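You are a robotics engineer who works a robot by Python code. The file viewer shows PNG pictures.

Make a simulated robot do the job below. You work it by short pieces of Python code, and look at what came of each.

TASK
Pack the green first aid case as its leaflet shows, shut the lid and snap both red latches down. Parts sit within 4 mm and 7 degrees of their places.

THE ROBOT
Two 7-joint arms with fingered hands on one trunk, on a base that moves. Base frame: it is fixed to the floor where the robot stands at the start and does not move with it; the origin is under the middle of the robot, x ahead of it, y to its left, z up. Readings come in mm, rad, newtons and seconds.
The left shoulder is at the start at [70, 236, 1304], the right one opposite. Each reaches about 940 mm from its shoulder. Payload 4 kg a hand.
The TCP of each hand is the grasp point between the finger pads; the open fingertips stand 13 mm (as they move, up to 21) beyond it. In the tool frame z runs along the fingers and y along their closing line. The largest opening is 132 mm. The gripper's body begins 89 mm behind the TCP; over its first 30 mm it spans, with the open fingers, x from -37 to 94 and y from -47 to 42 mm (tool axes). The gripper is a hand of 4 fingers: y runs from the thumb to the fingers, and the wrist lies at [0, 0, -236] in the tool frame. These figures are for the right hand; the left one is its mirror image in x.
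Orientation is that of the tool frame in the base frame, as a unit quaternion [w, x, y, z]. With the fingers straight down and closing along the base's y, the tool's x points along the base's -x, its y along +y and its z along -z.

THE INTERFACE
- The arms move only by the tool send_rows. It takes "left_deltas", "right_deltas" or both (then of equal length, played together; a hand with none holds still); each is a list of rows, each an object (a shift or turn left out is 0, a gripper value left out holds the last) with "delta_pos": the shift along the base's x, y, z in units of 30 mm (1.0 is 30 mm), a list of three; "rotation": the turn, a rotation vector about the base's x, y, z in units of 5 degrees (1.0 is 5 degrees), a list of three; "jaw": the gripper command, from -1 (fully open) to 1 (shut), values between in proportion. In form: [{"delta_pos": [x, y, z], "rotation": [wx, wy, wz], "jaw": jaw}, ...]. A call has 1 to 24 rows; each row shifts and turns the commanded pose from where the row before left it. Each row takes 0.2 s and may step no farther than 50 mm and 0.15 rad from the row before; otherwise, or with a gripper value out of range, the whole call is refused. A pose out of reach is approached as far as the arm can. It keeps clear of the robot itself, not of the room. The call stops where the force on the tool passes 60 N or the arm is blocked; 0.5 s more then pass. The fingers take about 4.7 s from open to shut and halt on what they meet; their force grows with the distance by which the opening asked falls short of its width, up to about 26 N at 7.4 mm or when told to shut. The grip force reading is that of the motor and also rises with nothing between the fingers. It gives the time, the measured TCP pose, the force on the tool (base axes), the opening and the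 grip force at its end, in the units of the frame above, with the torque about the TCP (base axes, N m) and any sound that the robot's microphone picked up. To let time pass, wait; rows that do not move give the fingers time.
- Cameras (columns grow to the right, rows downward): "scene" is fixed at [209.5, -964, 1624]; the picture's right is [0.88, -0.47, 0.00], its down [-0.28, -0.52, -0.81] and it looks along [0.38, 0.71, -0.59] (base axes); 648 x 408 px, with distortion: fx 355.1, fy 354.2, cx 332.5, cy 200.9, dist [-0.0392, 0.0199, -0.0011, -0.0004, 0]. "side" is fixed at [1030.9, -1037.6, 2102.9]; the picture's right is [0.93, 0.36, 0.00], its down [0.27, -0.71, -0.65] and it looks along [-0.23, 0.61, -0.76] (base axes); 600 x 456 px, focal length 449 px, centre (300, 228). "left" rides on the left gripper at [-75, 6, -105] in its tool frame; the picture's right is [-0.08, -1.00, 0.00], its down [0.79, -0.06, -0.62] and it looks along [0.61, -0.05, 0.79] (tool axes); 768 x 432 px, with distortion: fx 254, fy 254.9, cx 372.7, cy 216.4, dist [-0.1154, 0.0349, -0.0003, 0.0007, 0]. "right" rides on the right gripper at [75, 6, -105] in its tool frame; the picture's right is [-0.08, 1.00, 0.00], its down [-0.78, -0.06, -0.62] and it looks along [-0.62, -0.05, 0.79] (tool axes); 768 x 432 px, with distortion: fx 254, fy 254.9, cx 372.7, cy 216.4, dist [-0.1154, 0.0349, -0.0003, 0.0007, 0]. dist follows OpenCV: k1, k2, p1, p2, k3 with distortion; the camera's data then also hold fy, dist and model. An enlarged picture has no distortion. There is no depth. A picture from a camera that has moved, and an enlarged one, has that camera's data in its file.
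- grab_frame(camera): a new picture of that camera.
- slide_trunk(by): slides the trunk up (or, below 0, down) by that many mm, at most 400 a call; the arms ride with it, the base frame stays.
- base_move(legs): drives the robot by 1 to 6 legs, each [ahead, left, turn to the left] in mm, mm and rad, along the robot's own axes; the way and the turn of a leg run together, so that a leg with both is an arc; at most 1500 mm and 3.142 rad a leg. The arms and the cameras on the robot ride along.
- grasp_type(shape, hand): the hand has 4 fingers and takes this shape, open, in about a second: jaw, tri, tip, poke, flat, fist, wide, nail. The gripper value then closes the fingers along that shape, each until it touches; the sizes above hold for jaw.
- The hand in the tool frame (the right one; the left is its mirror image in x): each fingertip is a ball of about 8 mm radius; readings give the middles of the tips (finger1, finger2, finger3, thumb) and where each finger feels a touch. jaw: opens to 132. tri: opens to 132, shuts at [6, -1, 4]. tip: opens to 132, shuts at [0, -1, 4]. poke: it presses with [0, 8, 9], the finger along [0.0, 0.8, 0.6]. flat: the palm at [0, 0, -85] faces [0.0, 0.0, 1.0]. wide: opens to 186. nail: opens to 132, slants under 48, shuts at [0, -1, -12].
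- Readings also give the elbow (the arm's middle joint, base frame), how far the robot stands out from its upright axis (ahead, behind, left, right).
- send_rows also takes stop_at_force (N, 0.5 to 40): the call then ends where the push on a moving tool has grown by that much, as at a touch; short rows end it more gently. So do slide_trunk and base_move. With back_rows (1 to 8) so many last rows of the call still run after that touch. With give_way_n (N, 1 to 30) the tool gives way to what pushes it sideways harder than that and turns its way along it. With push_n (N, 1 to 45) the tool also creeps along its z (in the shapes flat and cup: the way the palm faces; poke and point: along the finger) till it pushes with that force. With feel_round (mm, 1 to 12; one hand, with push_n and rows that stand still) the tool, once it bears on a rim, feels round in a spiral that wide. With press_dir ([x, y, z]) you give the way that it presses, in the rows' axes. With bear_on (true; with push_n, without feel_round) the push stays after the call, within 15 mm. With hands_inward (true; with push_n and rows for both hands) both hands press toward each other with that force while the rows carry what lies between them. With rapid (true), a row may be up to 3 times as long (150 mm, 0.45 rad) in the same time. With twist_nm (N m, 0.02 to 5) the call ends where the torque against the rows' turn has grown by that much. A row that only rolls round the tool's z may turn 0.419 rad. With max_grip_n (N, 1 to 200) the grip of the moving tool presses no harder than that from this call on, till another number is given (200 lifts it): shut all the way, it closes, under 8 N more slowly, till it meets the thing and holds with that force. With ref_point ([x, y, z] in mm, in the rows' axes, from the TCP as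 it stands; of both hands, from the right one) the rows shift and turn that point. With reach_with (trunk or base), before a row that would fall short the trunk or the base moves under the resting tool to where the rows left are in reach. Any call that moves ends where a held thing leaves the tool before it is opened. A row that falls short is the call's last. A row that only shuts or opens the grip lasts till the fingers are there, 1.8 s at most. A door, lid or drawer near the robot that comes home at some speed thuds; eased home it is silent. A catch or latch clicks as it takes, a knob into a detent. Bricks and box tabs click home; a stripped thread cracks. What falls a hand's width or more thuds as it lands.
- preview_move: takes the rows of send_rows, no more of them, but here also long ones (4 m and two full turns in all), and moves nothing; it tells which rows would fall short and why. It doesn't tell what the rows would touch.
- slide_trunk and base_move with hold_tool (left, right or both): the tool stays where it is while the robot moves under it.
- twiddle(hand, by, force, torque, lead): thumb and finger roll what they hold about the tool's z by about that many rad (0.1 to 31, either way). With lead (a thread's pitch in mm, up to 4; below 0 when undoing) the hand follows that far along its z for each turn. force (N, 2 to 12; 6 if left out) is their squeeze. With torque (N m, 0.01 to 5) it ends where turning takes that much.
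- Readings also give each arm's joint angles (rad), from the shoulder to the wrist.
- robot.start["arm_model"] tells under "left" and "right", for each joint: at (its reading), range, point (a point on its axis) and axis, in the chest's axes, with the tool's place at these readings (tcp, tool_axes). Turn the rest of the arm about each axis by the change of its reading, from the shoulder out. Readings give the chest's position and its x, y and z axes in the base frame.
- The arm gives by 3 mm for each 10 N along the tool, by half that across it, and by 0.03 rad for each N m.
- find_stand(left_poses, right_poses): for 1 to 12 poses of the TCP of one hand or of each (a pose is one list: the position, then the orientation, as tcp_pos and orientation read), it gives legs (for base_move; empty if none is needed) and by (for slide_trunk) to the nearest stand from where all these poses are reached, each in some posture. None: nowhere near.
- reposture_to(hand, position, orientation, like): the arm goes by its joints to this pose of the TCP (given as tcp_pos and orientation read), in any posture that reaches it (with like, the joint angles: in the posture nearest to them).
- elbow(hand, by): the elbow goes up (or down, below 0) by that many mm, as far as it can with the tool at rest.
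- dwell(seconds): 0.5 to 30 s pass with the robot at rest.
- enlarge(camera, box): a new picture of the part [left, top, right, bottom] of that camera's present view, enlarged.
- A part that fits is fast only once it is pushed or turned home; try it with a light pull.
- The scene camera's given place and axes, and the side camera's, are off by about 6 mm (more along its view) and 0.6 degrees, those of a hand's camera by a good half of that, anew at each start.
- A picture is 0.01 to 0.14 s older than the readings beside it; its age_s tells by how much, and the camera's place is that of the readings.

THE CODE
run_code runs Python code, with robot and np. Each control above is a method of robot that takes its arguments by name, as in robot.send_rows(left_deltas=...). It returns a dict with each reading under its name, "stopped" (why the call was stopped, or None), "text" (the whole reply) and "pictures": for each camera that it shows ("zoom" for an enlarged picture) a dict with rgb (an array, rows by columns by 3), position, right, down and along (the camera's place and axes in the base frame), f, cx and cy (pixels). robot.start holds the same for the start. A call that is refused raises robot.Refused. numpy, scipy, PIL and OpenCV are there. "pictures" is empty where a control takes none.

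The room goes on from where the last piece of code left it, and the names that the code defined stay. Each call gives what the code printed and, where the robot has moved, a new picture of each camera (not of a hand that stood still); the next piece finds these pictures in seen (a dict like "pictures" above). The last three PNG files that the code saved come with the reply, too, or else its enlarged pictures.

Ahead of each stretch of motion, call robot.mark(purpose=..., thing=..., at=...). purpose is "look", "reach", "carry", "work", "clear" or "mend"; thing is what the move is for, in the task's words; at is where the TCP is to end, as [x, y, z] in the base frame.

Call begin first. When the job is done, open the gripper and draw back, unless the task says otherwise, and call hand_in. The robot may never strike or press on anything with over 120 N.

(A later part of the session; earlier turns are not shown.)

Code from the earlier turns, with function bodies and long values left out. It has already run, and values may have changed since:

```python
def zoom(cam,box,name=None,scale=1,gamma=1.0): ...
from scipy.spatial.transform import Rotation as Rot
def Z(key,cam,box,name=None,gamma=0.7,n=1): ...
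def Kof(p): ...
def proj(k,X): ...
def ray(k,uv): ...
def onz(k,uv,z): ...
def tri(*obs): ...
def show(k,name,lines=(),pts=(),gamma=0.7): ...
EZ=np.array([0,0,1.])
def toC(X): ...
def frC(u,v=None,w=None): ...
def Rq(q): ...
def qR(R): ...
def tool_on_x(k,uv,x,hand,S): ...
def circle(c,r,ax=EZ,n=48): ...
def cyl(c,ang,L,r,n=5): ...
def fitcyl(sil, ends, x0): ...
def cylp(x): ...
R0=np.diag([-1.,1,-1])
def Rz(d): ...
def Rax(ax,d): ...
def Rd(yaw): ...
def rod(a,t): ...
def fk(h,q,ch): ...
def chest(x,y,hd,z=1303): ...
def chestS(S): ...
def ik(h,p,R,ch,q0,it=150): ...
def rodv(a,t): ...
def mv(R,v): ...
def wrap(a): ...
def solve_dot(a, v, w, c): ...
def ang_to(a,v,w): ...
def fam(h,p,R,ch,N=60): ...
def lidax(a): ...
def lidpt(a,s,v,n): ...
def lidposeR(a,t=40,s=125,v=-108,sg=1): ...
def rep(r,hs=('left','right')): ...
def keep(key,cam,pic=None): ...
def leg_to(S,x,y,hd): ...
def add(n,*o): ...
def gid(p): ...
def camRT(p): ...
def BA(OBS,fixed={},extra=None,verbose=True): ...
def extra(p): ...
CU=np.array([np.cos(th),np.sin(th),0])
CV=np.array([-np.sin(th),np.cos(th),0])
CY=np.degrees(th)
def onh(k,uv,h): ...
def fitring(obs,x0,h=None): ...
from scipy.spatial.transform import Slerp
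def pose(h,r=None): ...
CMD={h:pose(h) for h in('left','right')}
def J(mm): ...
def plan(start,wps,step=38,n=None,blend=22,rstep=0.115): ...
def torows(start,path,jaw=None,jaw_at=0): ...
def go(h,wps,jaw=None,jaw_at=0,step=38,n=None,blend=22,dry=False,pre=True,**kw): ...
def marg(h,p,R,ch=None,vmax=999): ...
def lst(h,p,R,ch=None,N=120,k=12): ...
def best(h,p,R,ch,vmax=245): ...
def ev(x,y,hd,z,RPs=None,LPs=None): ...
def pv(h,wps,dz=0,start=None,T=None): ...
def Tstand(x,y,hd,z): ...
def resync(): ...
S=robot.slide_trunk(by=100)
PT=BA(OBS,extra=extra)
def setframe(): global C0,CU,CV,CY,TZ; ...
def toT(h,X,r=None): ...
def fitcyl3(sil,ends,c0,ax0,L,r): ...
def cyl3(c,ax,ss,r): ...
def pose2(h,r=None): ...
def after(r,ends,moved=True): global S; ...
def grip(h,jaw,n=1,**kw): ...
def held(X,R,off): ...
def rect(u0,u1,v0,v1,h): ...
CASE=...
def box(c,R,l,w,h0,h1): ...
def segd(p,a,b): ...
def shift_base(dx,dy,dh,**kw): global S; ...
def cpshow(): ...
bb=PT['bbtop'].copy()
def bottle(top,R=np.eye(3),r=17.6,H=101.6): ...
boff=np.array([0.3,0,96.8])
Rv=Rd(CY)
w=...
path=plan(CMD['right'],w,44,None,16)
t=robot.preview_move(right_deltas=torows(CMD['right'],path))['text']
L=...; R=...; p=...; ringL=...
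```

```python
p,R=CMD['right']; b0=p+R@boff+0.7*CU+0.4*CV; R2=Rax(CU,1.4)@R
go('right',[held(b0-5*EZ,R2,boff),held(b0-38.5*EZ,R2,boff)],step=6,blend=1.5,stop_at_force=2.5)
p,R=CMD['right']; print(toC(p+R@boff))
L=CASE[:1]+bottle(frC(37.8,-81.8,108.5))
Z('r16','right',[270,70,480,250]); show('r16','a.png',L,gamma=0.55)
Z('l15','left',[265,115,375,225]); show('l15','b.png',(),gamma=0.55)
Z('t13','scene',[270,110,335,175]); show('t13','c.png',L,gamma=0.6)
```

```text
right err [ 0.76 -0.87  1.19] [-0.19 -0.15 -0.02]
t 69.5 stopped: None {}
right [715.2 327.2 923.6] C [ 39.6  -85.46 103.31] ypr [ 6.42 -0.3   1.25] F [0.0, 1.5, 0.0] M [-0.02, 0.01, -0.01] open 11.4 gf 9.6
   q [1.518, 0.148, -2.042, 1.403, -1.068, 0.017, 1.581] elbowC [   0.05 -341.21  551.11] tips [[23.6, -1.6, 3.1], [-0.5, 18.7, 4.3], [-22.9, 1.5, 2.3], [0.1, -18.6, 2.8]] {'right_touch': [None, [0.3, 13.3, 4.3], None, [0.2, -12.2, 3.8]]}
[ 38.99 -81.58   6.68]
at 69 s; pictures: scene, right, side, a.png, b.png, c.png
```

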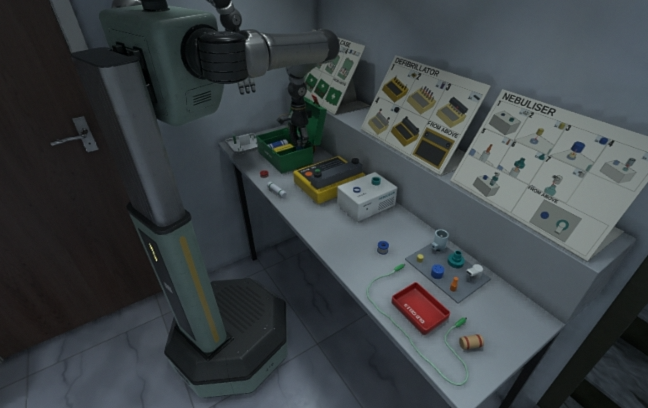

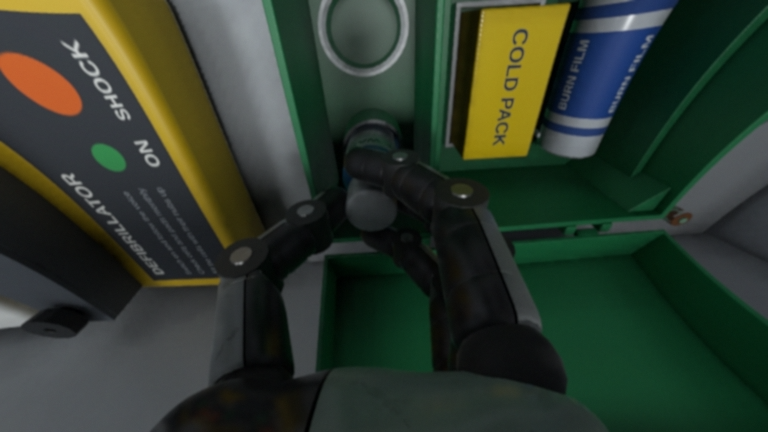

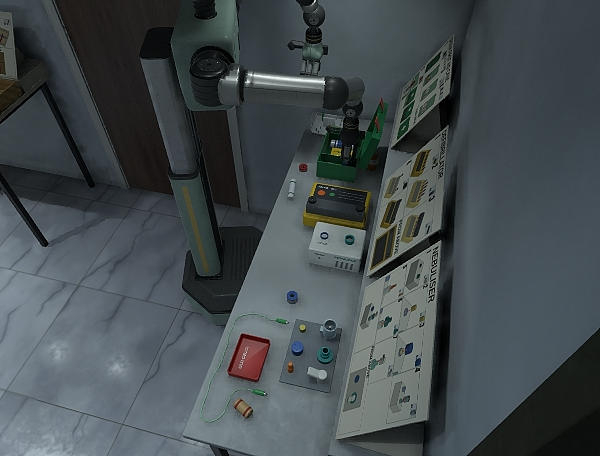

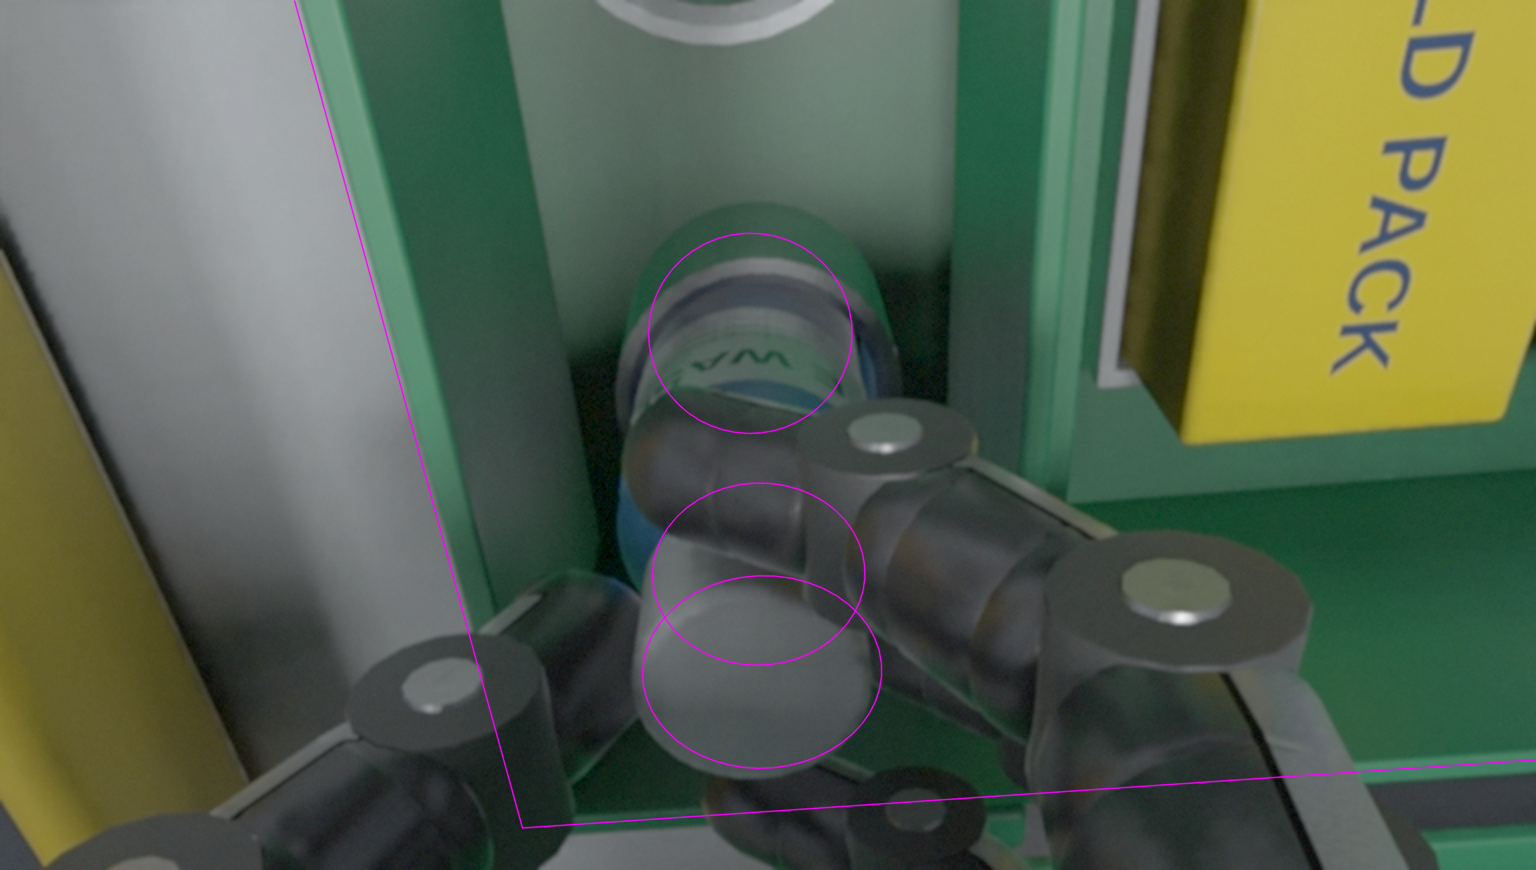

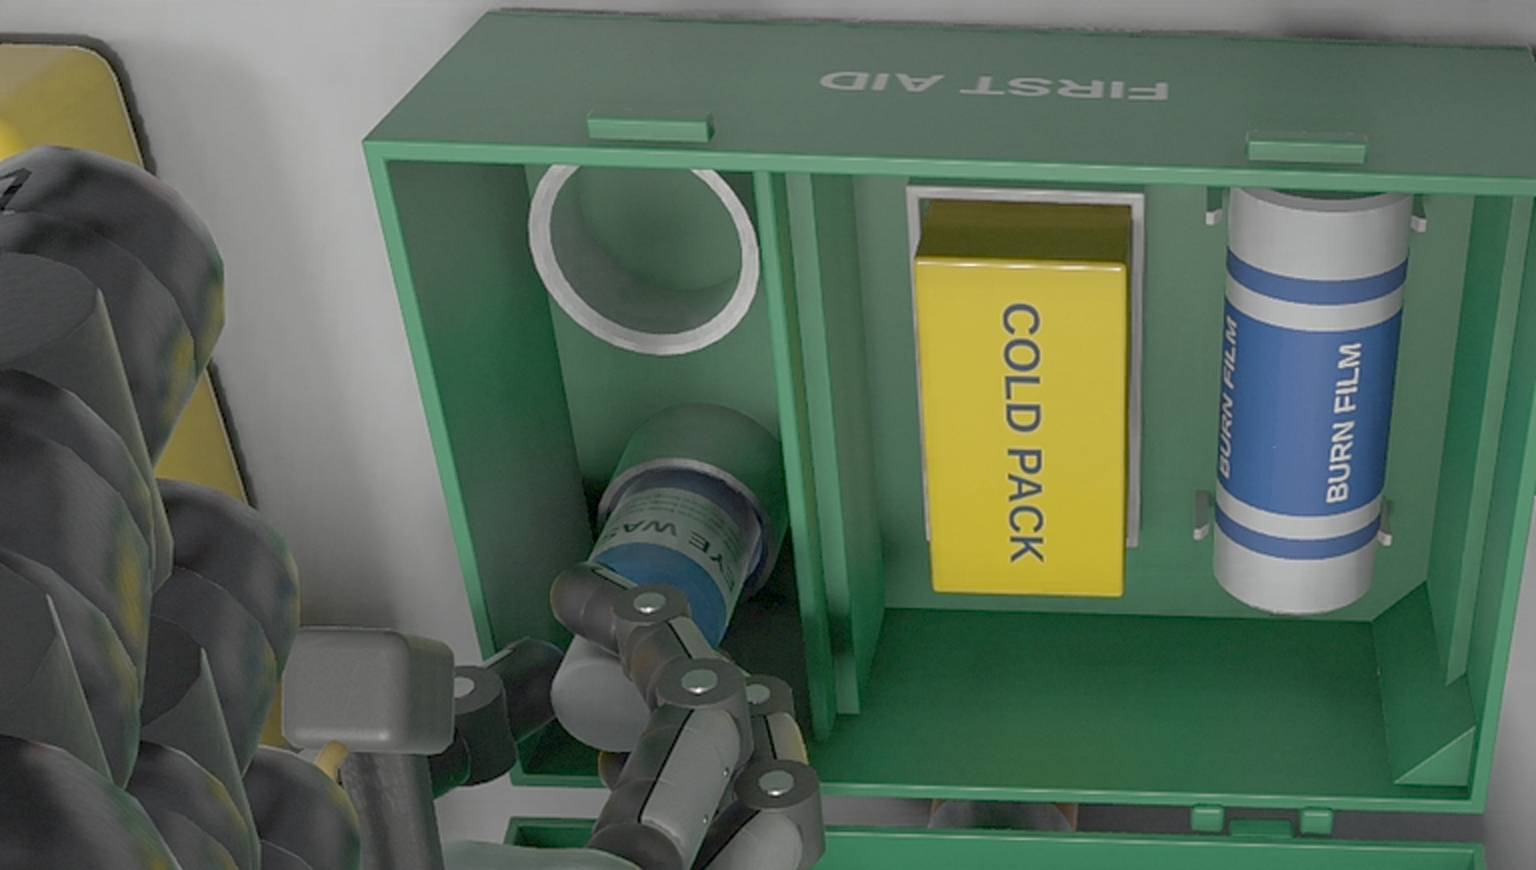

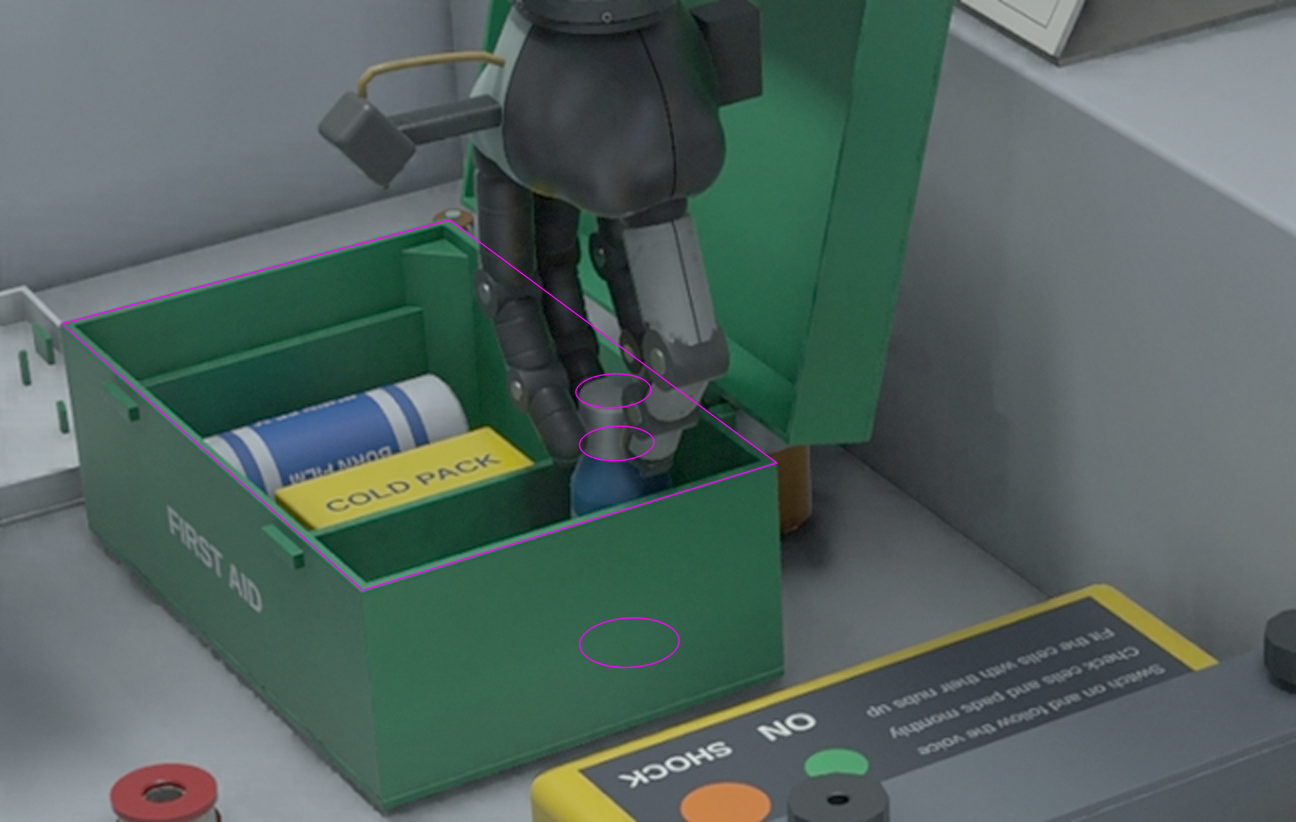

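```python
for n in ['lidTR','lidRR','lidHT','lidHR']: print(n,toC(PT[n]))
HG=np.array([84.3,0,85.]); LA=103.5
FO=[0,37.5,44,62,102,132]
FD=np.array([[36,-41,23,-8,8,5,-41,-39,-20,-11,-10,4],[48.3,-43.5,40.6,-9,26,5,-52.8,-42.6,-36.2,-12.8,-28.5,2.7],[51,-45,44.7,-9.2,30,5,-55.3,-44.2,-39.5,-13.7,-31.1,2.5],[55,-46.5,52,-10.5,39,5,-58.4,-46,-46,-14,-40.5,3.3],[57.5,-50,63.5,-15,60,5.5,-61.5,-48,-63,-14.5,-62.5,3],[50,-53,63,-20,74,5,-57,-47,-70,-16.5,-76,4]])
def handpts(h,op):
    f=np.array([np.interp(op,FO,FD[:,i]) for i in range(12)]).reshape(6,2); out=[];nm=[]
    def seg(a,b,r0,r1,name,n=6):
        for t in np.linspace(0,1,n): out.append(np.r_[np.array(a)*(1-t)+np.array(b)*t,r0*(1-t)+r1*t]); nm.append(name)
    for i,x in enumerate((23,0,-23)):
        seg([x,29,-86],[x,*f[0]],11,10,'f%d prox'%(i+1)); seg([x,*f[0]],[x,*f[1]],10,9,'f%d mid'%(i+1)); seg([x,*f[1]],[x,*f[2]],9,8,'f%d dist'%(i+1))
    seg([0,-30,-85],[0,*f[3]],12,11,'t prox'); seg([0,*f[3]],[0,*f[4]],11,9.7,'t mid'); seg([0,*f[4]],[0,*f[5]],9.7,9,'t dist')
    for y in(-29,0,26):
        for z in(-103,-125): seg([-20,y,z],[20,y,z],19,19,'palm',3)
    seg([0,0,-150],[0,0,-185],38,38,'cuff',3); seg([0,0,-236],[0,0,-236],47,47,'wrist',1)
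    for y in(-8,14): seg([-47,y,-120],[-47,y,-150],14,14,'box',3)
    seg([40,6,-108],[70,6,-108],10,10,'cam',3); seg([80,6,-111],[80,6,-111],19,19,'cam',1)
    out=np.array(out)
    if h=='left': out[:,0]*=-1
    return out,nm
RC=lambda: np.c_[CU,CV,EZ]
def bx(name,u0,u1,v0,v1,h0,h1): return (name,frC((u0+u1)/2,(v0+v1)/2,(h0+h1)/2),RC(),np.abs([u1-u0,v1-v0,h1-h0])/2)
def lidboxes(a):
    d,n=lidax(a); R=np.c_[d,CV,n]; B=[]
    for nm,s0,s1,v0,v1,n0,n1 in[('lid top',5,163.6,-119.4,119.4,28.5,32),('lid front',160,163.6,-119.4,119.4,0,32),('lid back',5,8.5,-119.4,119.4,0,32),('lid R',5,163.6,-119.4,-116,0,32),('lid L',5,163.6,116,119.4,0,32),('tab',163,176,-18,18,2,8)]:
        B.append((nm,lidpt(a,(s0+s1)/2,(v0+v1)/2,(n0+n1)/2),R,np.array([s1-s0,v1-v0,n1-n0])/2))
    e=(36*d-20*n)/41.2
    for v in(-65,65):
        B.append(('latch',lidpt(a,186,v,4),np.c_[e,CV,np.cross(e,CV)],np.array([22,16.5,3]))); B.append(('lug',lidpt(a,168,v,14),R,np.array([5,23,5])))
    return B
def env(a=None):
    e=(163*CU+257*EZ)/304.3
    B=[bx('shelf',190,400,-1300,330,0,200),bx('wall',-900,600,335,400,-800,1200),bx('table',-203,190,-1300,325,-30,0),bx('defib',-68,150,-410,-214,0,61),bx('defib bar',-60,150,-385,-330,0,114),
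       ('leaflet',frC(280,100,331),np.c_[e,CV,np.cross(e,CV)],np.array([153,215,3])),('leaflet2',frC(280,-480,331),np.c_[e,CV,np.cross(e,CV)],np.array([153,215,3])),
       bx('front',-79.3,-75.8,-119.4,119.4,0,85),bx('back',75.8,79.3,-119.4,119.4,0,85),bx('rwall',-79,79,-119.4,-116,0,85),bx('lwall',-79,79,116,119.4,0,85),bx('div',-76,76,-47.7,-44,0,67.5),bx('bcap',25,51,-95,-69,0,108.5),bx('bbody',20,56,-100,-64,0,82)]
    return B+lidboxes(LA if a is None else a)
def clear(h,p,R,op,B,extra=None,k=3):
    H,nm=handpts(h,op)
    if extra is not None: H=np.r_[H,extra]; nm=nm+['held']*len(extra)
    X=p+H[:,:3]@R.T; o=[]
    for name,c,Rb,hs in B:
        q=np.abs((X-c)@Rb)-hs; d=np.linalg.norm(np.maximum(q,0),axis=1)+np.minimum(q.max(1),0)-H[:,3]; i=d.argmin(); o.append((round(float(d[i]),1),name,nm[i]))
    return sorted(o)[:k]
for yaw,tilt in[(186.6,0),(186.6,-5),(186.6,5),(96.6,0),(96.6,-8),(96.6,-14),(276.6,-8),(140,0),(140,-6)]:
    R=Rax(CV,tilt)@Rd(yaw); p=frC(136,-5.5,97)
    print(yaw,tilt,round(marg('left',p,R),2),[(a,clear('left',p,R,36,env(a),k=2)) for a in(50,35,20)])
def lidgrip(a,rel=0,v=-103,s=156,n=15.5):
    d,nn=lidax(a+rel); R=np.c_[-CV,np.cross(-d,-CV),-d]
    return held(lidpt(a,s,v,n),R,[0,-0.5,4])
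for a,rel in[(LA,-8),(80,-3),(55,3),(35,8),(20,8)]:
    p,R=lidgrip(a,rel); print(a,best('right',p,R,chestS(S)),clear('right',p,R,34,env(a),k=5))
```

```text
lidTR [ 154.62 -119.61  236.68]
lidRR [ 122.69 -116.69  242.07]
lidHT [ 117.18 -118.96   82.14]
lidHR [  86.58 -118.47   89.43]
186.6 0 0.25 [(50, [(-1.0, 'lid back', 'f1 mid'), (-1.0, 'lid top', 'f1 mid')]), (35, [(3.9, 'leaflet', 'box'), (4.4, 'shelf', 'box')]), (20, [(3.9, 'leaflet', 'box'), (4.4, 'shelf', 'box')])]
186.6 -5 0.34 [(50, [(-5.5, 'lid top', 'cam'), (-2.9, 'lid back', 'f1 mid')]), (35, [(3.7, 'lid back', 'f1 mid'), (3.7, 'lid top', 'f1 mid')]), (20, [(11.2, 'lid back', 'f1 mid'), (11.2, 'lid top', 'f1 mid')])]
186.6 5 0.19 [(50, [(-7.3, 'leaflet', 'box'), (-1.6, 'shelf', 'box')]), (35, [(-7.3, 'leaflet', 'box'), (-1.6, 'shelf', 'box')]), (20, [(-7.3, 'leaflet', 'box'), (-1.6, 'shelf', 'box')])]
96.6 0 0.25 [(50, [(-9.9, 'lid top', 'f3 mid'), (-9.3, 'shelf', 't prox')]), (35, [(-10.1, 'lid back', 'f3 mid'), (-9.4, 'lid top', 'f3 mid')]), (20, [(-9.3, 'shelf', 't prox'), (-5.6, 'lid back', 'f1 mid')])]
96.6 -8 0.4 [(50, [(-11.3, 'lid top', 'f3 prox'), (-8.7, 'lid back', 'f1 mid')]), (35, [(-10.9, 'lid top', 'f1 mid'), (-9.9, 'lid back', 'f1 mid')]), (20, [(-8.6, 'lid back', 'f1 mid'), (-8.6, 'lid top', 'f1 mid')])]
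96.6 -14 0.5 [(50, [(-11.7, 'lid top', 'f1 prox'), (-9.3, 'lid back', 'f3 mid')]), (35, [(-10.1, 'lid top', 'f1 prox'), (-8.0, 'lid back', 'f3 mid')]), (20, [(-9.7, 'lid top', 'f3 mid'), (-9.0, 'lid back', 'f3 mid')])]
276.6 -8 0.4 [(50, [(-10.3, 'lid back', 't mid'), (-9.5, 'lid top', 't prox')]), (35, [(-11.8, 'lid top', 't mid'), (-10.7, 'lid back', 't mid')]), (20, [(-9.6, 'lid back', 't mid'), (-9.6, 'lid top', 't mid')])]
140 0 0.25 [(50, [(-10.5, 'lid top', 'f1 mid'), (-9.2, 'lid back', 'f1 dist')]), (35, [(-10.4, 'lid back', 'f1 mid'), (-10.3, 'lid top', 'f1 mid')]), (20, [(-8.3, 'lid back', 'f1 mid'), (-8.2, 'lid top', 'f1 mid')])]
140 -6 0.36 [(50, [(-11.2, 'lid top', 'f1 prox'), (-10.0, 'lid back', 'f2 mid')]), (35, [(-11.3, 'lid top', 'f1 mid'), (-8.2, 'lid back', 'f1 mid')]), (20, [(-10.1, 'lid back', 'f1 mid'), (-9.7, 'lid top', 'f1 mid')])]
103.5 [   1.8     0.08   -2.21    1.11   -1.12    0.56   -0.21  694.03   86.58 1462.61    0.35] [(0.4, 'lid front', 't dist'), (0.4, 'lid top', 't dist'), (3.1, 'lid R', 'f1 dist'), (13.3, 'lug', 'f3 dist'), (15.8, 'latch', 'f3 prox')]
80 [   1.92    0.16   -2.15    1.71   -1.07    0.06    0.25  694.28   56.84 1505.59    0.4 ] [(0.7, 'lid top', 't dist'), (0.8, 'lid front', 't dist'), (3.3, 'lid R', 'f1 dist'), (12.5, 'lug', 'f3 dist'), (12.6, 'latch', 'f3 prox')]
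55 [   1.96   -0.11   -2.24    2.     -1.17   -0.32    0.79  648.98  140.42 1513.56    0.29] [(0.8, 'lid top', 't dist'), (1.7, 'lid front', 't dist'), (3.4, 'lid R', 'f1 dist'), (9.0, 'latch', 'f3 prox'), (11.5, 'lug', 'f3 dist')]
35 [   0.79    0.36   -1.6     2.07   -0.02   -1.93   -1.31  634.68  -38.28 1165.15    0.07] [(0.7, 'lid top', 't dist'), (1.3, 'lid front', 'f2 dist'), (3.3, 'lid R', 'f1 dist'), (5.4, 'latch', 'f3 mid'), (10.8, 'lug', 'f3 dist')]
20 None [(0.7, 'lid top', 't dist'), (1.3, 'lid front', 'f3 dist'), (3.3, 'lid R', 'f1 dist'), (5.4, 'latch', 'f3 mid'), (10.8, 'lug', 'f3 dist')]
at 69 s; pictures: none, as the robot has not moved
```

```python
def lidside(a,t=30,s=130,v=-111,sg=1,rho=0,n=15.5):
    d,nn=lidax(a); z=np.cos(np.radians(t))*CV-np.sin(np.radians(t))*d; y=nn*sg; x=np.cross(y,z); R=np.c_[x,y,z]
    R=Rax(np.cross(z,nn),rho)@R
    return held(lidpt(a,s,v,n),R,[0,-0.5,4])
for sg in(1,-1):
  for t,s in[(15,132),(30,135),(30,145),(45,145),(45,152),(60,152)]:
    print(sg,t,s,clear('right',*lidside(LA,t,s,sg=sg),50,[b for b in env() if not b[0].startswith('lid')],k=2),clear('right',*lidside(LA,t,s,sg=sg),33,lidboxes(LA),k=3))
    for a in(LA,60,25):
        b=best('right',*lidside(a,t,s,sg=sg),chestS(S)); print('     ',a,b)
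    print('     ',clear('right',*lidside(25,t,s,sg=sg),33,[b for b in env(25) if not b[0].startswith('lid')],k=2))
```

```text
1 15 132 [(0.6, 'shelf', 'f3 prox'), (11.4, 'leaflet', 'f2 mid')] [(-0.2, 'lid R', 'f3 dist'), (-0.2, 'lid top', 'f1 dist'), (1.9, 'lid front', 'f1 dist')]
      103.5 [   0.66    0.71   -0.85    1.33   -0.77    0.54    2.34  635.14 -162.62 1194.02    0.66]
      60 [   0.06    0.6    -0.33    1.82   -0.77    0.13    1.51  497.85 -202.97 1112.06    0.69]
      25 [  -0.23    0.41   -0.21    1.8    -0.72    0.19    0.61  391.95 -187.66 1081.82    0.72]
      [(19.8, 'lug', 'f1 dist'), (25.0, 'defib bar', 'wrist')]
1 30 135 [(-1.7, 'shelf', 'f3 prox'), (10.1, 'leaflet', 'f2 mid')] [(-0.2, 'lid top', 'f1 dist'), (0.2, 'lid R', 'f3 dist'), (1.6, 'lid front', 'f1 dist')]
      103.5 [   0.86    0.72   -0.99    1.37   -0.92    0.38    2.44  666.91 -151.25 1233.53    0.55]
      60 [   0.01    0.47   -0.2     2.01   -0.92   -0.32    1.59  471.22 -176.51 1090.38    0.51]
      25 [  -0.42    0.14   -0.07    1.97   -0.67   -0.12    0.44  295.1  -139.63 1075.48    0.54]
      [(16.9, 'lug', 'f1 dist'), (23.5, 'latch', 'f1 dist')]
1 30 145 [(1.6, 'shelf', 'f3 mid'), (12.4, 'leaflet', 'f2 mid')] [(-0.2, 'lid top', 'f2 dist'), (-0.1, 'lid front', 'f1 dist'), (0.2, 'lid R', 'f3 dist')]
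      103.5 [   0.88    0.73   -1.      1.38   -0.92    0.38    2.46  669.59 -152.58 1239.02    0.54]
      60 [  -0.      0.44   -0.16    2.04   -0.97   -0.35    1.6   464.48 -169.72 1085.8     0.48]
      25 [  -0.45    0.14   -0.07    2.     -0.67   -0.13    0.44  286.05 -140.91 1078.3     0.51]
      [(15.4, 'lug', 'f1 dist'), (20.5, 'latch', 'f1 dist')]
1 45 145 [(3.9, 'shelf', 'f3 mid'), (12.6, 'leaflet', 'f2 mid')] [(-0.2, 'lid front', 'f1 dist'), (-0.2, 'lid top', 'f1 dist'), (1.7, 'lid R', 'f2 dist')]
      103.5 [   1.16    0.69   -1.27    1.36   -1.02    0.33    2.59  702.73 -121.95 1294.58    0.41]
      60 [   0.08    0.4    -0.23    2.15   -1.07   -0.75    1.78  481.51 -145.2  1082.53    0.36]
      25 [  -0.58    0.01   -0.2     2.11   -0.32   -0.3     0.21  228.37 -115.24 1094.17    0.41]
      [(13.8, 'lug', 'f1 dist'), (18.9, 'latch', 'f1 dist')]
1 45 152 [(6.6, 'shelf', 'f3 mid'), (14.8, 'leaflet', 'f2 mid')] [(-0.2, 'lid top', 'f2 dist'), (0.8, 'lid front', 'f1 dist'), (1.7, 'lid R', 'f2 dist')]
      103.5 [   1.17    0.69   -1.28    1.36   -1.02    0.34    2.6   704.24 -122.29 1299.5     0.4 ]
      60 [   0.07    0.38   -0.21    2.17   -1.12   -0.77    1.81  478.23 -138.31 1079.53    0.35]
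      25 [  -0.6     0.01   -0.2     2.12   -0.32   -0.3     0.2   221.57 -115.26 1097.59    0.39]
      [(13.7, 'lug', 'f1 dist'), (17.8, 'latch', 'f1 dist')]
1 60 152 [(11.3, 'shelf', 'f3 mid'), (15.0, 'leaflet', 'f2 mid')] [(-0.2, 'lid front', 'f1 dist'), (-0.2, 'lid top', 'f2 dist'), (1.6, 'lid R', 'f2 dist')]
      103.5 [   1.43    0.56   -1.57    1.27   -1.12    0.37    2.69  724.37  -67.19 1357.92    0.31]
      60 [   0.73    0.7    -1.      2.2    -1.12   -0.93    2.58  645.97 -152.72 1202.69    0.31]
      25 [   1.23    0.22   -2.26    2.09   -1.12   -1.85   -2.84  689.39   32.69 1266.29    0.15]
      [(13.0, 'lug', 'f1 dist'), (16.9, 'latch', 'f1 dist')]
-1 15 132 [(-1.7, 'shelf', 't prox'), (17.9, 'leaflet', 't mid')] [(0.3, 'lid top', 't dist'), (0.8, 'lid R', 'f1 dist'), (2.7, 'lid front', 'f3 dist')]
      103.5 [   0.7     0.74   -0.95    1.35   -0.67    0.57   -0.73  640.71 -169.38 1205.04    0.76]
      60 [   0.06    0.6    -0.33    1.82   -0.77    0.12   -1.63  496.96 -203.08 1111.75    0.69]
      25 [  -0.06    0.73   -0.67    1.83   -0.22    0.28   -2.3   472.97 -244.14 1128.04    0.69]
      [(17.7, 'lug', 'f3 dist'), (19.3, 'rwall', 'f1 mid')]
-1 30 135 [(8.9, 'shelf', 't mid'), (16.9, 'leaflet', 't mid')] [(0.3, 'lid top', 't dist'), (1.1, 'lid R', 't dist'), (2.5, 'lid front', 'f3 dist')]
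      103.5 [   0.99    0.78   -1.24    1.41   -0.72    0.46   -0.57  678.84 -161.47 1263.5     0.72]
      60 [   0.      0.47   -0.2     2.01   -0.92   -0.32   -1.56  470.07 -176.43 1090.01    0.51]
      25 [  -0.3     0.55   -0.49    1.99   -0.17   -0.04   -2.47  390.5  -230.97 1104.13    0.52]
      [(14.5, 'lug', 'f3 dist'), (21.1, 'latch', 'f3 dist')]
-1 30 145 [(16.3, 'shelf', 't mid'), (19.3, 'leaflet', 't dist')] [(0.3, 'lid top', 't dist'), (0.9, 'lid front', 'f3 dist'), (1.1, 'lid R', 't dist')]
      103.5 [   1.01    0.79   -1.25    1.42   -0.72    0.46   -0.55  681.   -162.71 1269.31    0.71]
      60 [  -0.01    0.44   -0.16    2.04   -0.97   -0.35   -1.55  463.31 -169.63 1085.45    0.48]
      25 [  -0.35    0.51   -0.44    2.02   -0.22   -0.06   -2.51  370.87 -226.74 1101.47    0.49]
      [(12.8, 'lug', 'f3 dist'), (17.4, 'latch', 'f3 dist')]
-1 45 145 [(18.2, 'shelf', 't dist'), (19.5, 'leaflet', 't mid')] [(0.3, 'lid top', 't dist'), (0.8, 'lid front', 'f3 dist'), (1.2, 'lid R', 't dist')]
      103.5 [   1.42    0.72   -1.74    1.43   -0.67    0.48   -0.33  715.62 -126.21 1353.33    0.78]
      60 [   0.07    0.4    -0.23    2.15   -1.07   -0.75   -1.36  479.93 -144.8  1081.91    0.36]
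      25 [  -0.49    0.29   -0.43    2.11   -0.02   -0.28   -2.79  292.44 -182.02 1090.97    0.21]
      [(11.0, 'lug', 'f3 dist'), (16.1, 'latch', 'f3 dist')]
-1 45 152 [(19.7, 'lug', 'f3 dist'), (20.1, 'latch', 'f3 dist')] [(0.3, 'lid top', 't dist'), (1.2, 'lid R', 't dist'), (1.7, 'lid front', 'f3 dist')]
      103.5 [   1.43    0.73   -1.75    1.43   -0.67    0.49   -0.32  716.22 -126.49 1358.17    0.77]
      60 [   0.07    0.37   -0.21    2.17   -1.12   -0.77   -1.34  476.64 -137.9  1078.93    0.34]
      25 [  -0.51    0.28   -0.43    2.13   -0.02   -0.28   -2.81  285.17 -182.14 1093.13    0.19]
      [(10.8, 'lug', 'f3 dist'), (13.3, 'latch', 'f3 dist')]
-1 60 152 [(19.1, 'lug', 'f3 dist'), (20.8, 'leaflet', 't mid')] [(0.3, 'lid top', 't dist'), (0.8, 'lid front', 'f3 dist'), (1.3, 'lid R', 't dist')]
      103.5 [   1.63    0.55   -1.94    1.35   -0.82    0.52   -0.25  727.19  -65.44 1407.39    0.63]
      60 [   0.73    0.7    -1.      2.2    -1.12   -0.93   -0.56  645.33 -152.68 1201.82    0.31]
      25 [   1.31    0.16   -2.36    2.1    -0.92   -1.82    0.22  692.76   52.29 1289.33    0.18]
      [(10.0, 'lug', 'f3 dist'), (13.6, 'latch', 'f3 dist')]
at 69 s; pictures: none, as the robot has not moved
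```

```python
def LG(a,back=0):
    p,R=lidside(a,28,138,v=-106.5,sg=-1); return (p-R[:,2]*back,R)
def chk(h,wps,op,B,extra=None,start=None,step=38,blend=22):
    path=plan(start or CMD[h],wps,step,60,blend); ops=np.interp(np.arange(60),np.linspace(0,59,len(op)),op) if hasattr(op,'__len__') else [op]*60
    o=[(clear(h,p,R,ops[i],B,extra,1)[0],i) for i,(p,R) in enumerate(path)]
    seen_={}
    for c,i in o:
        if c[1:] not in seen_ or c[0]<seen_[c[1:]][0]: seen_[c[1:]]=(c[0],i)
    return sorted([(v[0],k,v[1]) for k,v in seen_.items()])[:5]
def mixR(A,B,t): return Slerp([0,1],Rot.from_matrix([A,B]))(t).as_matrix()
p,R=CMD['right']; g=LG(LA,32)
w=[(p+EZ*35,R),(frC(45,-175,235),mixR(R,g[1],0.65)),LG(LA,60),g]
c=chk('right',w,[40,48],env(),blend=18); print(c)
if c[0][0]>2:
    robot.mark(purpose='clear',thing='blue eye wash bottle',at=(p+EZ*35).tolist())
    grip('right',J(40))
    robot.mark(purpose='reach',thing='lid',at=LG(LA)[0].tolist())
    go('right',w,jaw=J(48),jaw_at=3,blend=18)
    def lidL(a): return [[lidpt(a,s,v,n) for s,v in[(5,-119.4),(163.6,-119.4),(163.6,119.4),(5,119.4),(5,-119.4)]] for n in(0,32)]
    Z('r17','right',[170,40,600,340]); show('r17','a.png',lidL(LA),gamma=0.6)
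    Z('l16','left',[220,105,450,350]); show('l16','b.png',lidL(LA),gamma=0.55)
    Z('t14','side',[330,85,430,185]); show('t14','c.png',lidL(LA),gamma=0.6)
```

```text
[(4.7, ('bcap', 'f2 dist'), 1), (11.7, ('lid R', 'f3 dist'), 59), (32.8, ('latch', 'box'), 8), (41.9, ('lid R', 't dist'), 49)]
right err [ 0.49 -0.74  0.75] [-0.21 -0.08 -0.01]
t 71.2 stopped: None {}
right [715.3 327.  923.8] C [ 39.67 -85.67 103.51] ypr [ 6.42 -0.29  1.13] F [-0.4, -0.1, -0.2] M [-0.02, 0.0, 0.01] open 42.1 gf 0.1
   q [1.52, 0.148, -2.042, 1.403, -1.068, 0.017, 1.581] elbowC [   0.05 -341.21  551.11] tips [[22.4, 26.1, 5.0], [0.3, 29.8, 5.4], [-23.5, 27.8, 4.8], [-0.2, -30.8, 3.1]] {}
{'left_mean force': [0.01, -0.17, 0.06], 'right_mean force': [-0.11, 0.32, -0.09]}
right err [-0.94 -1.55 -0.13] [ 0.01 -0.18  0.03]
t 76.2 stopped: None {}
right [ 816.4  283.6 1052.2] C [ 135.14 -140.36  231.91] ypr [ 73.19 -59.21  26.75] F [0.1, 0.5, 0.2] M [-0.03, 0.03, -0.02] open 47.7 gf 0.1
   q [1.473, 0.852, -2.082, 1.515, -0.031, 0.606, -0.155] elbowC [ -33.8  -581.62  544.41] tips [[23.0, 31.8, 4.5], [0.0, 31.8, 5.3], [-22.2, 32.0, 5.3], [-0.1, -32.9, 2.8]] {}
at 76 s; pictures: scene, right, side, a.png, b.png, c.png
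```

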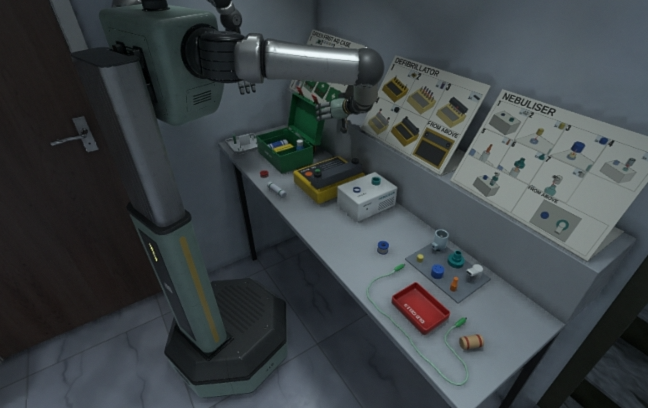

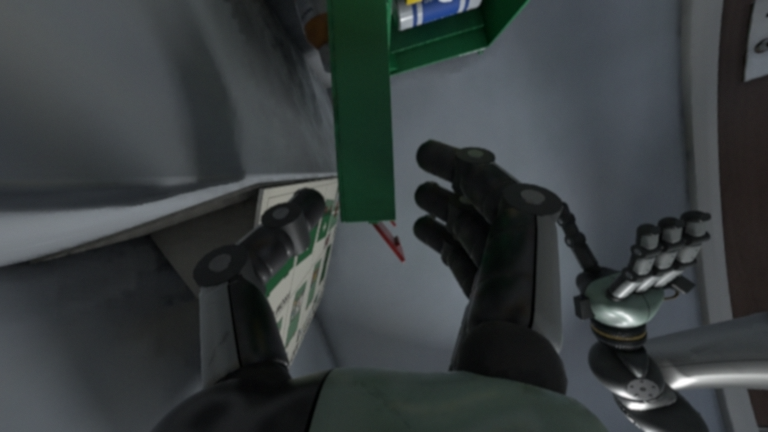

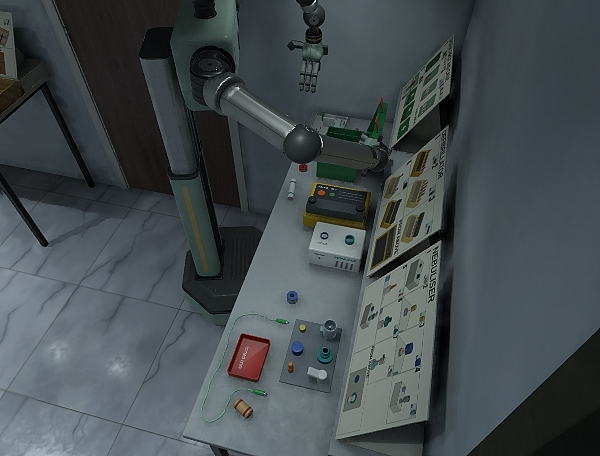

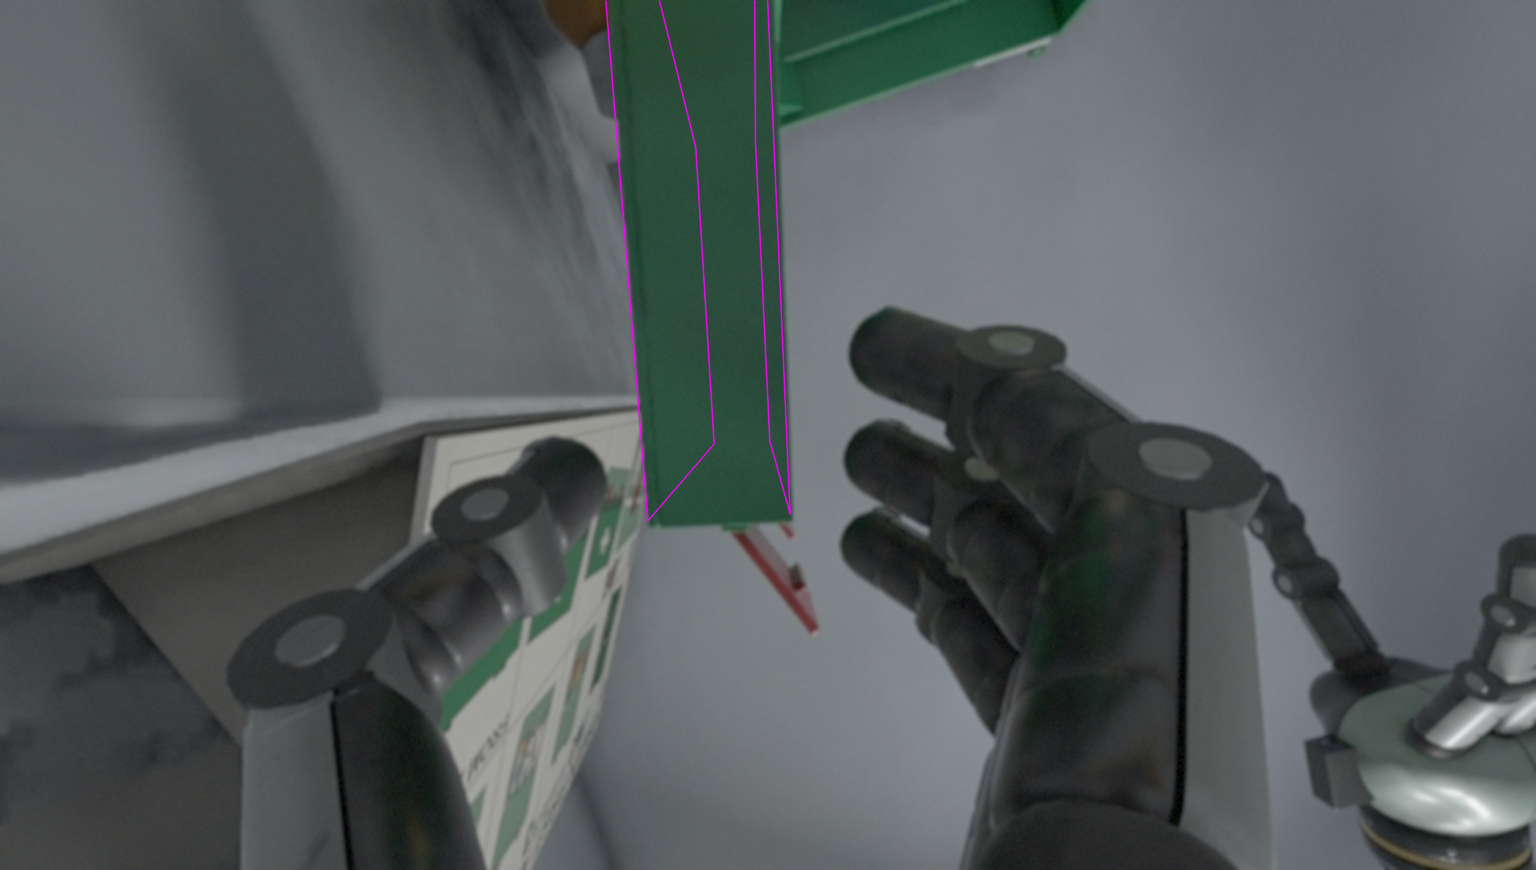

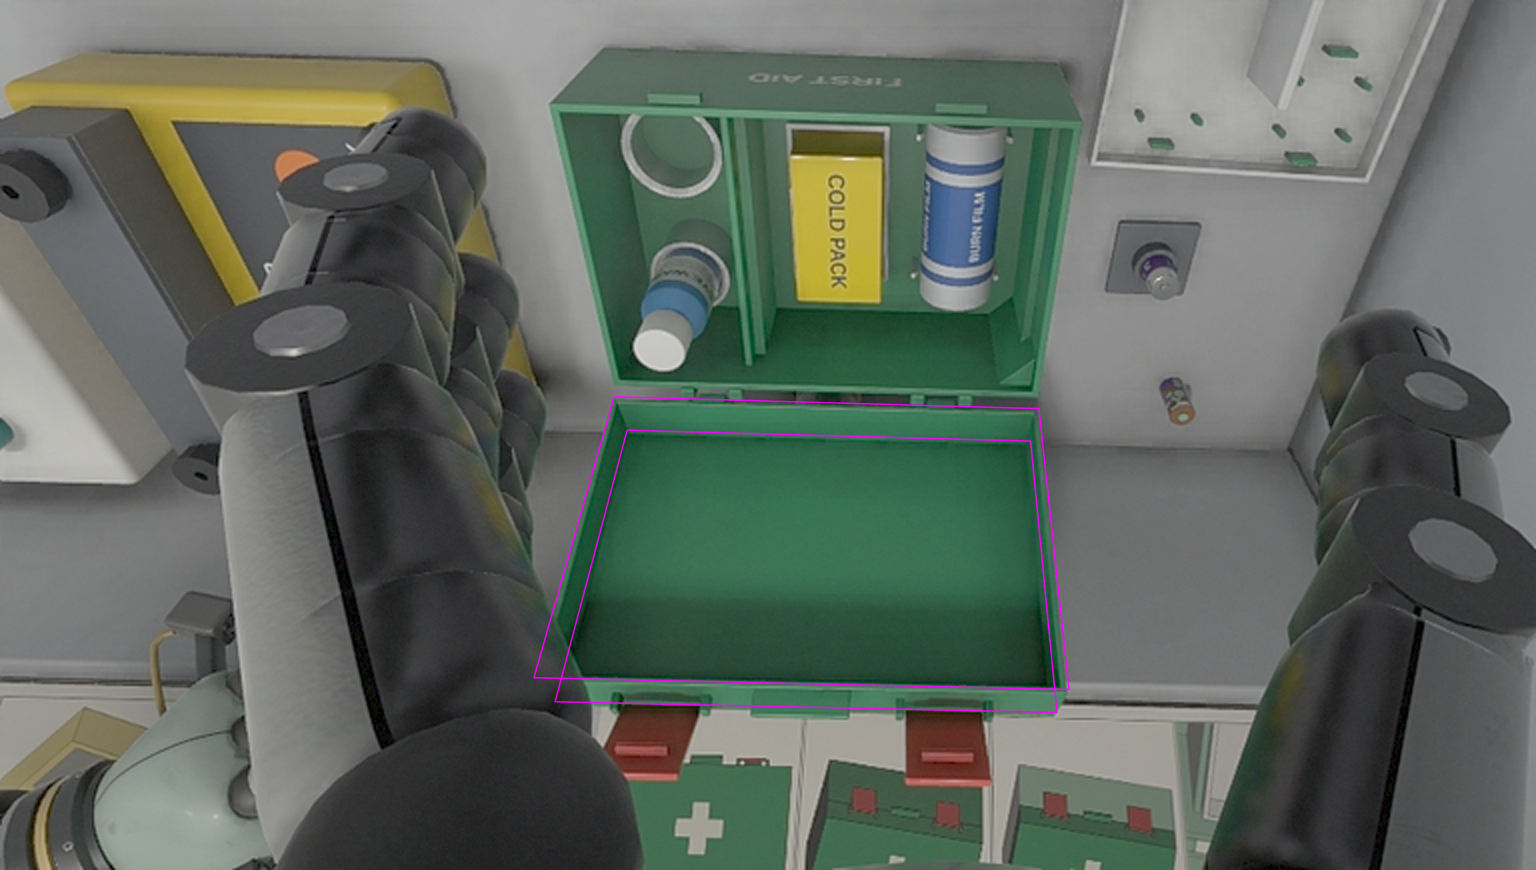

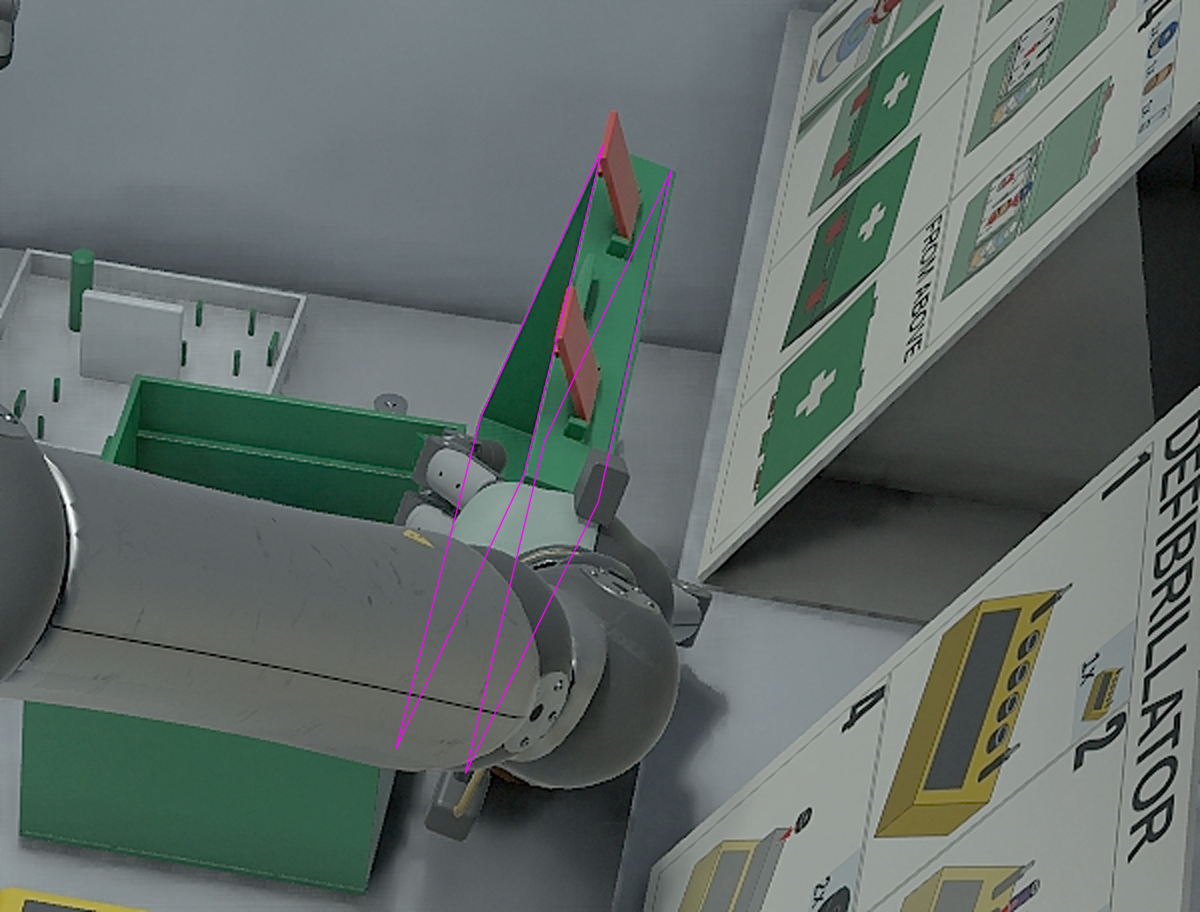

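```python
def arc(a0,a1,f=None,k=None): 
    f=f or LG; return [f(a) for a in np.linspace(a0,a1,k or max(2,int(abs(a1-a0)/2)+1))[1:]]
print(pv('right',[LG(LA)]+arc(LA,24,k=11)+arc(24,LA,k=11)))
go('right',[LG(LA)],step=16)
grip('right',J(34))
robot.mark(purpose='work',thing='lid',at=LG(24)[0].tolist())
go('right',arc(LA,92),step=6,blend=0,stop_at_force=6)
Z('r17','right',[170,40,600,340]); show('r17','a.png',lidL(92),gamma=0.6)
Z('t14','scene',[255,80,360,175]); show('t14','c.png',lidL(92)+CASE[:1],gamma=0.6)
```

```text
every row is in reach
right err [0.16 1.02 0.6 ] [ 0.03 -0.26  0.17]
t 77.5 stopped: None {}
right [ 809.6  313.9 1038.4] C [ 131.85 -109.48  218.11] ypr [ 73.45 -59.26  26.61] F [0.5, 0.6, 0.7] M [0.01, 0.04, -0.04] open 47.7 gf 0.0
   q [1.45, 0.773, -2.096, 1.478, 0.014, 0.567, -0.124] elbowC [ -18.61 -556.39  534.71] tips [[23.0, 31.8, 4.5], [0.0, 31.8, 5.3], [-22.2, 32.0, 5.3], [-0.1, -32.9, 2.8]] {}
right err [0.49 0.43 0.11] [-0.11 -0.17 -0.02]
t 78.6 stopped: None {}
right [ 810.   313.8 1038.3] C [ 132.24 -109.63  218.01] ypr [ 73.47 -59.15  26.47] F [-0.1, 0.5, 0.0] M [0.0, -0.02, 0.02] open 35.3 gf 0.0
   q [1.45, 0.775, -2.096, 1.478, 0.014, 0.567, -0.124] elbowC [ -18.61 -556.39  534.71] tips [[23.3, 25.2, 5.6], [-0.9, 23.5, 5.5], [-23.4, 23.7, 6.0], [0.2, -26.5, 3.2]] {'right_touch': [None, None, None, [0.4, -17.8, 2.8]]}
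{'left_mean force': [0.14, 0.33, 0.17], 'right_mean force': [0.11, 0.13, -0.06]}
right err [0.37 0.27 1.27] [ 0.09  0.41 -0.03]
t 80.5 stopped: None {}
right [ 783.3  309.6 1045.5] C [ 105.23 -110.74  225.21] ypr [ 92.03 -62.04   5.12] F [0.4, 0.7, -0.7] M [0.0, 0.01, 0.01] open 33.4 gf 0.2
   q [1.489, 0.848, -2.136, 1.681, 0.04, 0.354, -0.302] elbowC [ -33.53 -581.05  542.21] tips [[23.3, 25.2, 5.6], [-0.1, 25.2, 5.4], [-23.8, 23.7, 5.2], [-0.2, -25.9, 4.4]] {'right_touch': [None, None, None, [-0.2, -17.2, 4.2]]}
at 80 s; pictures: scene, right, side, a.png, c.png
```

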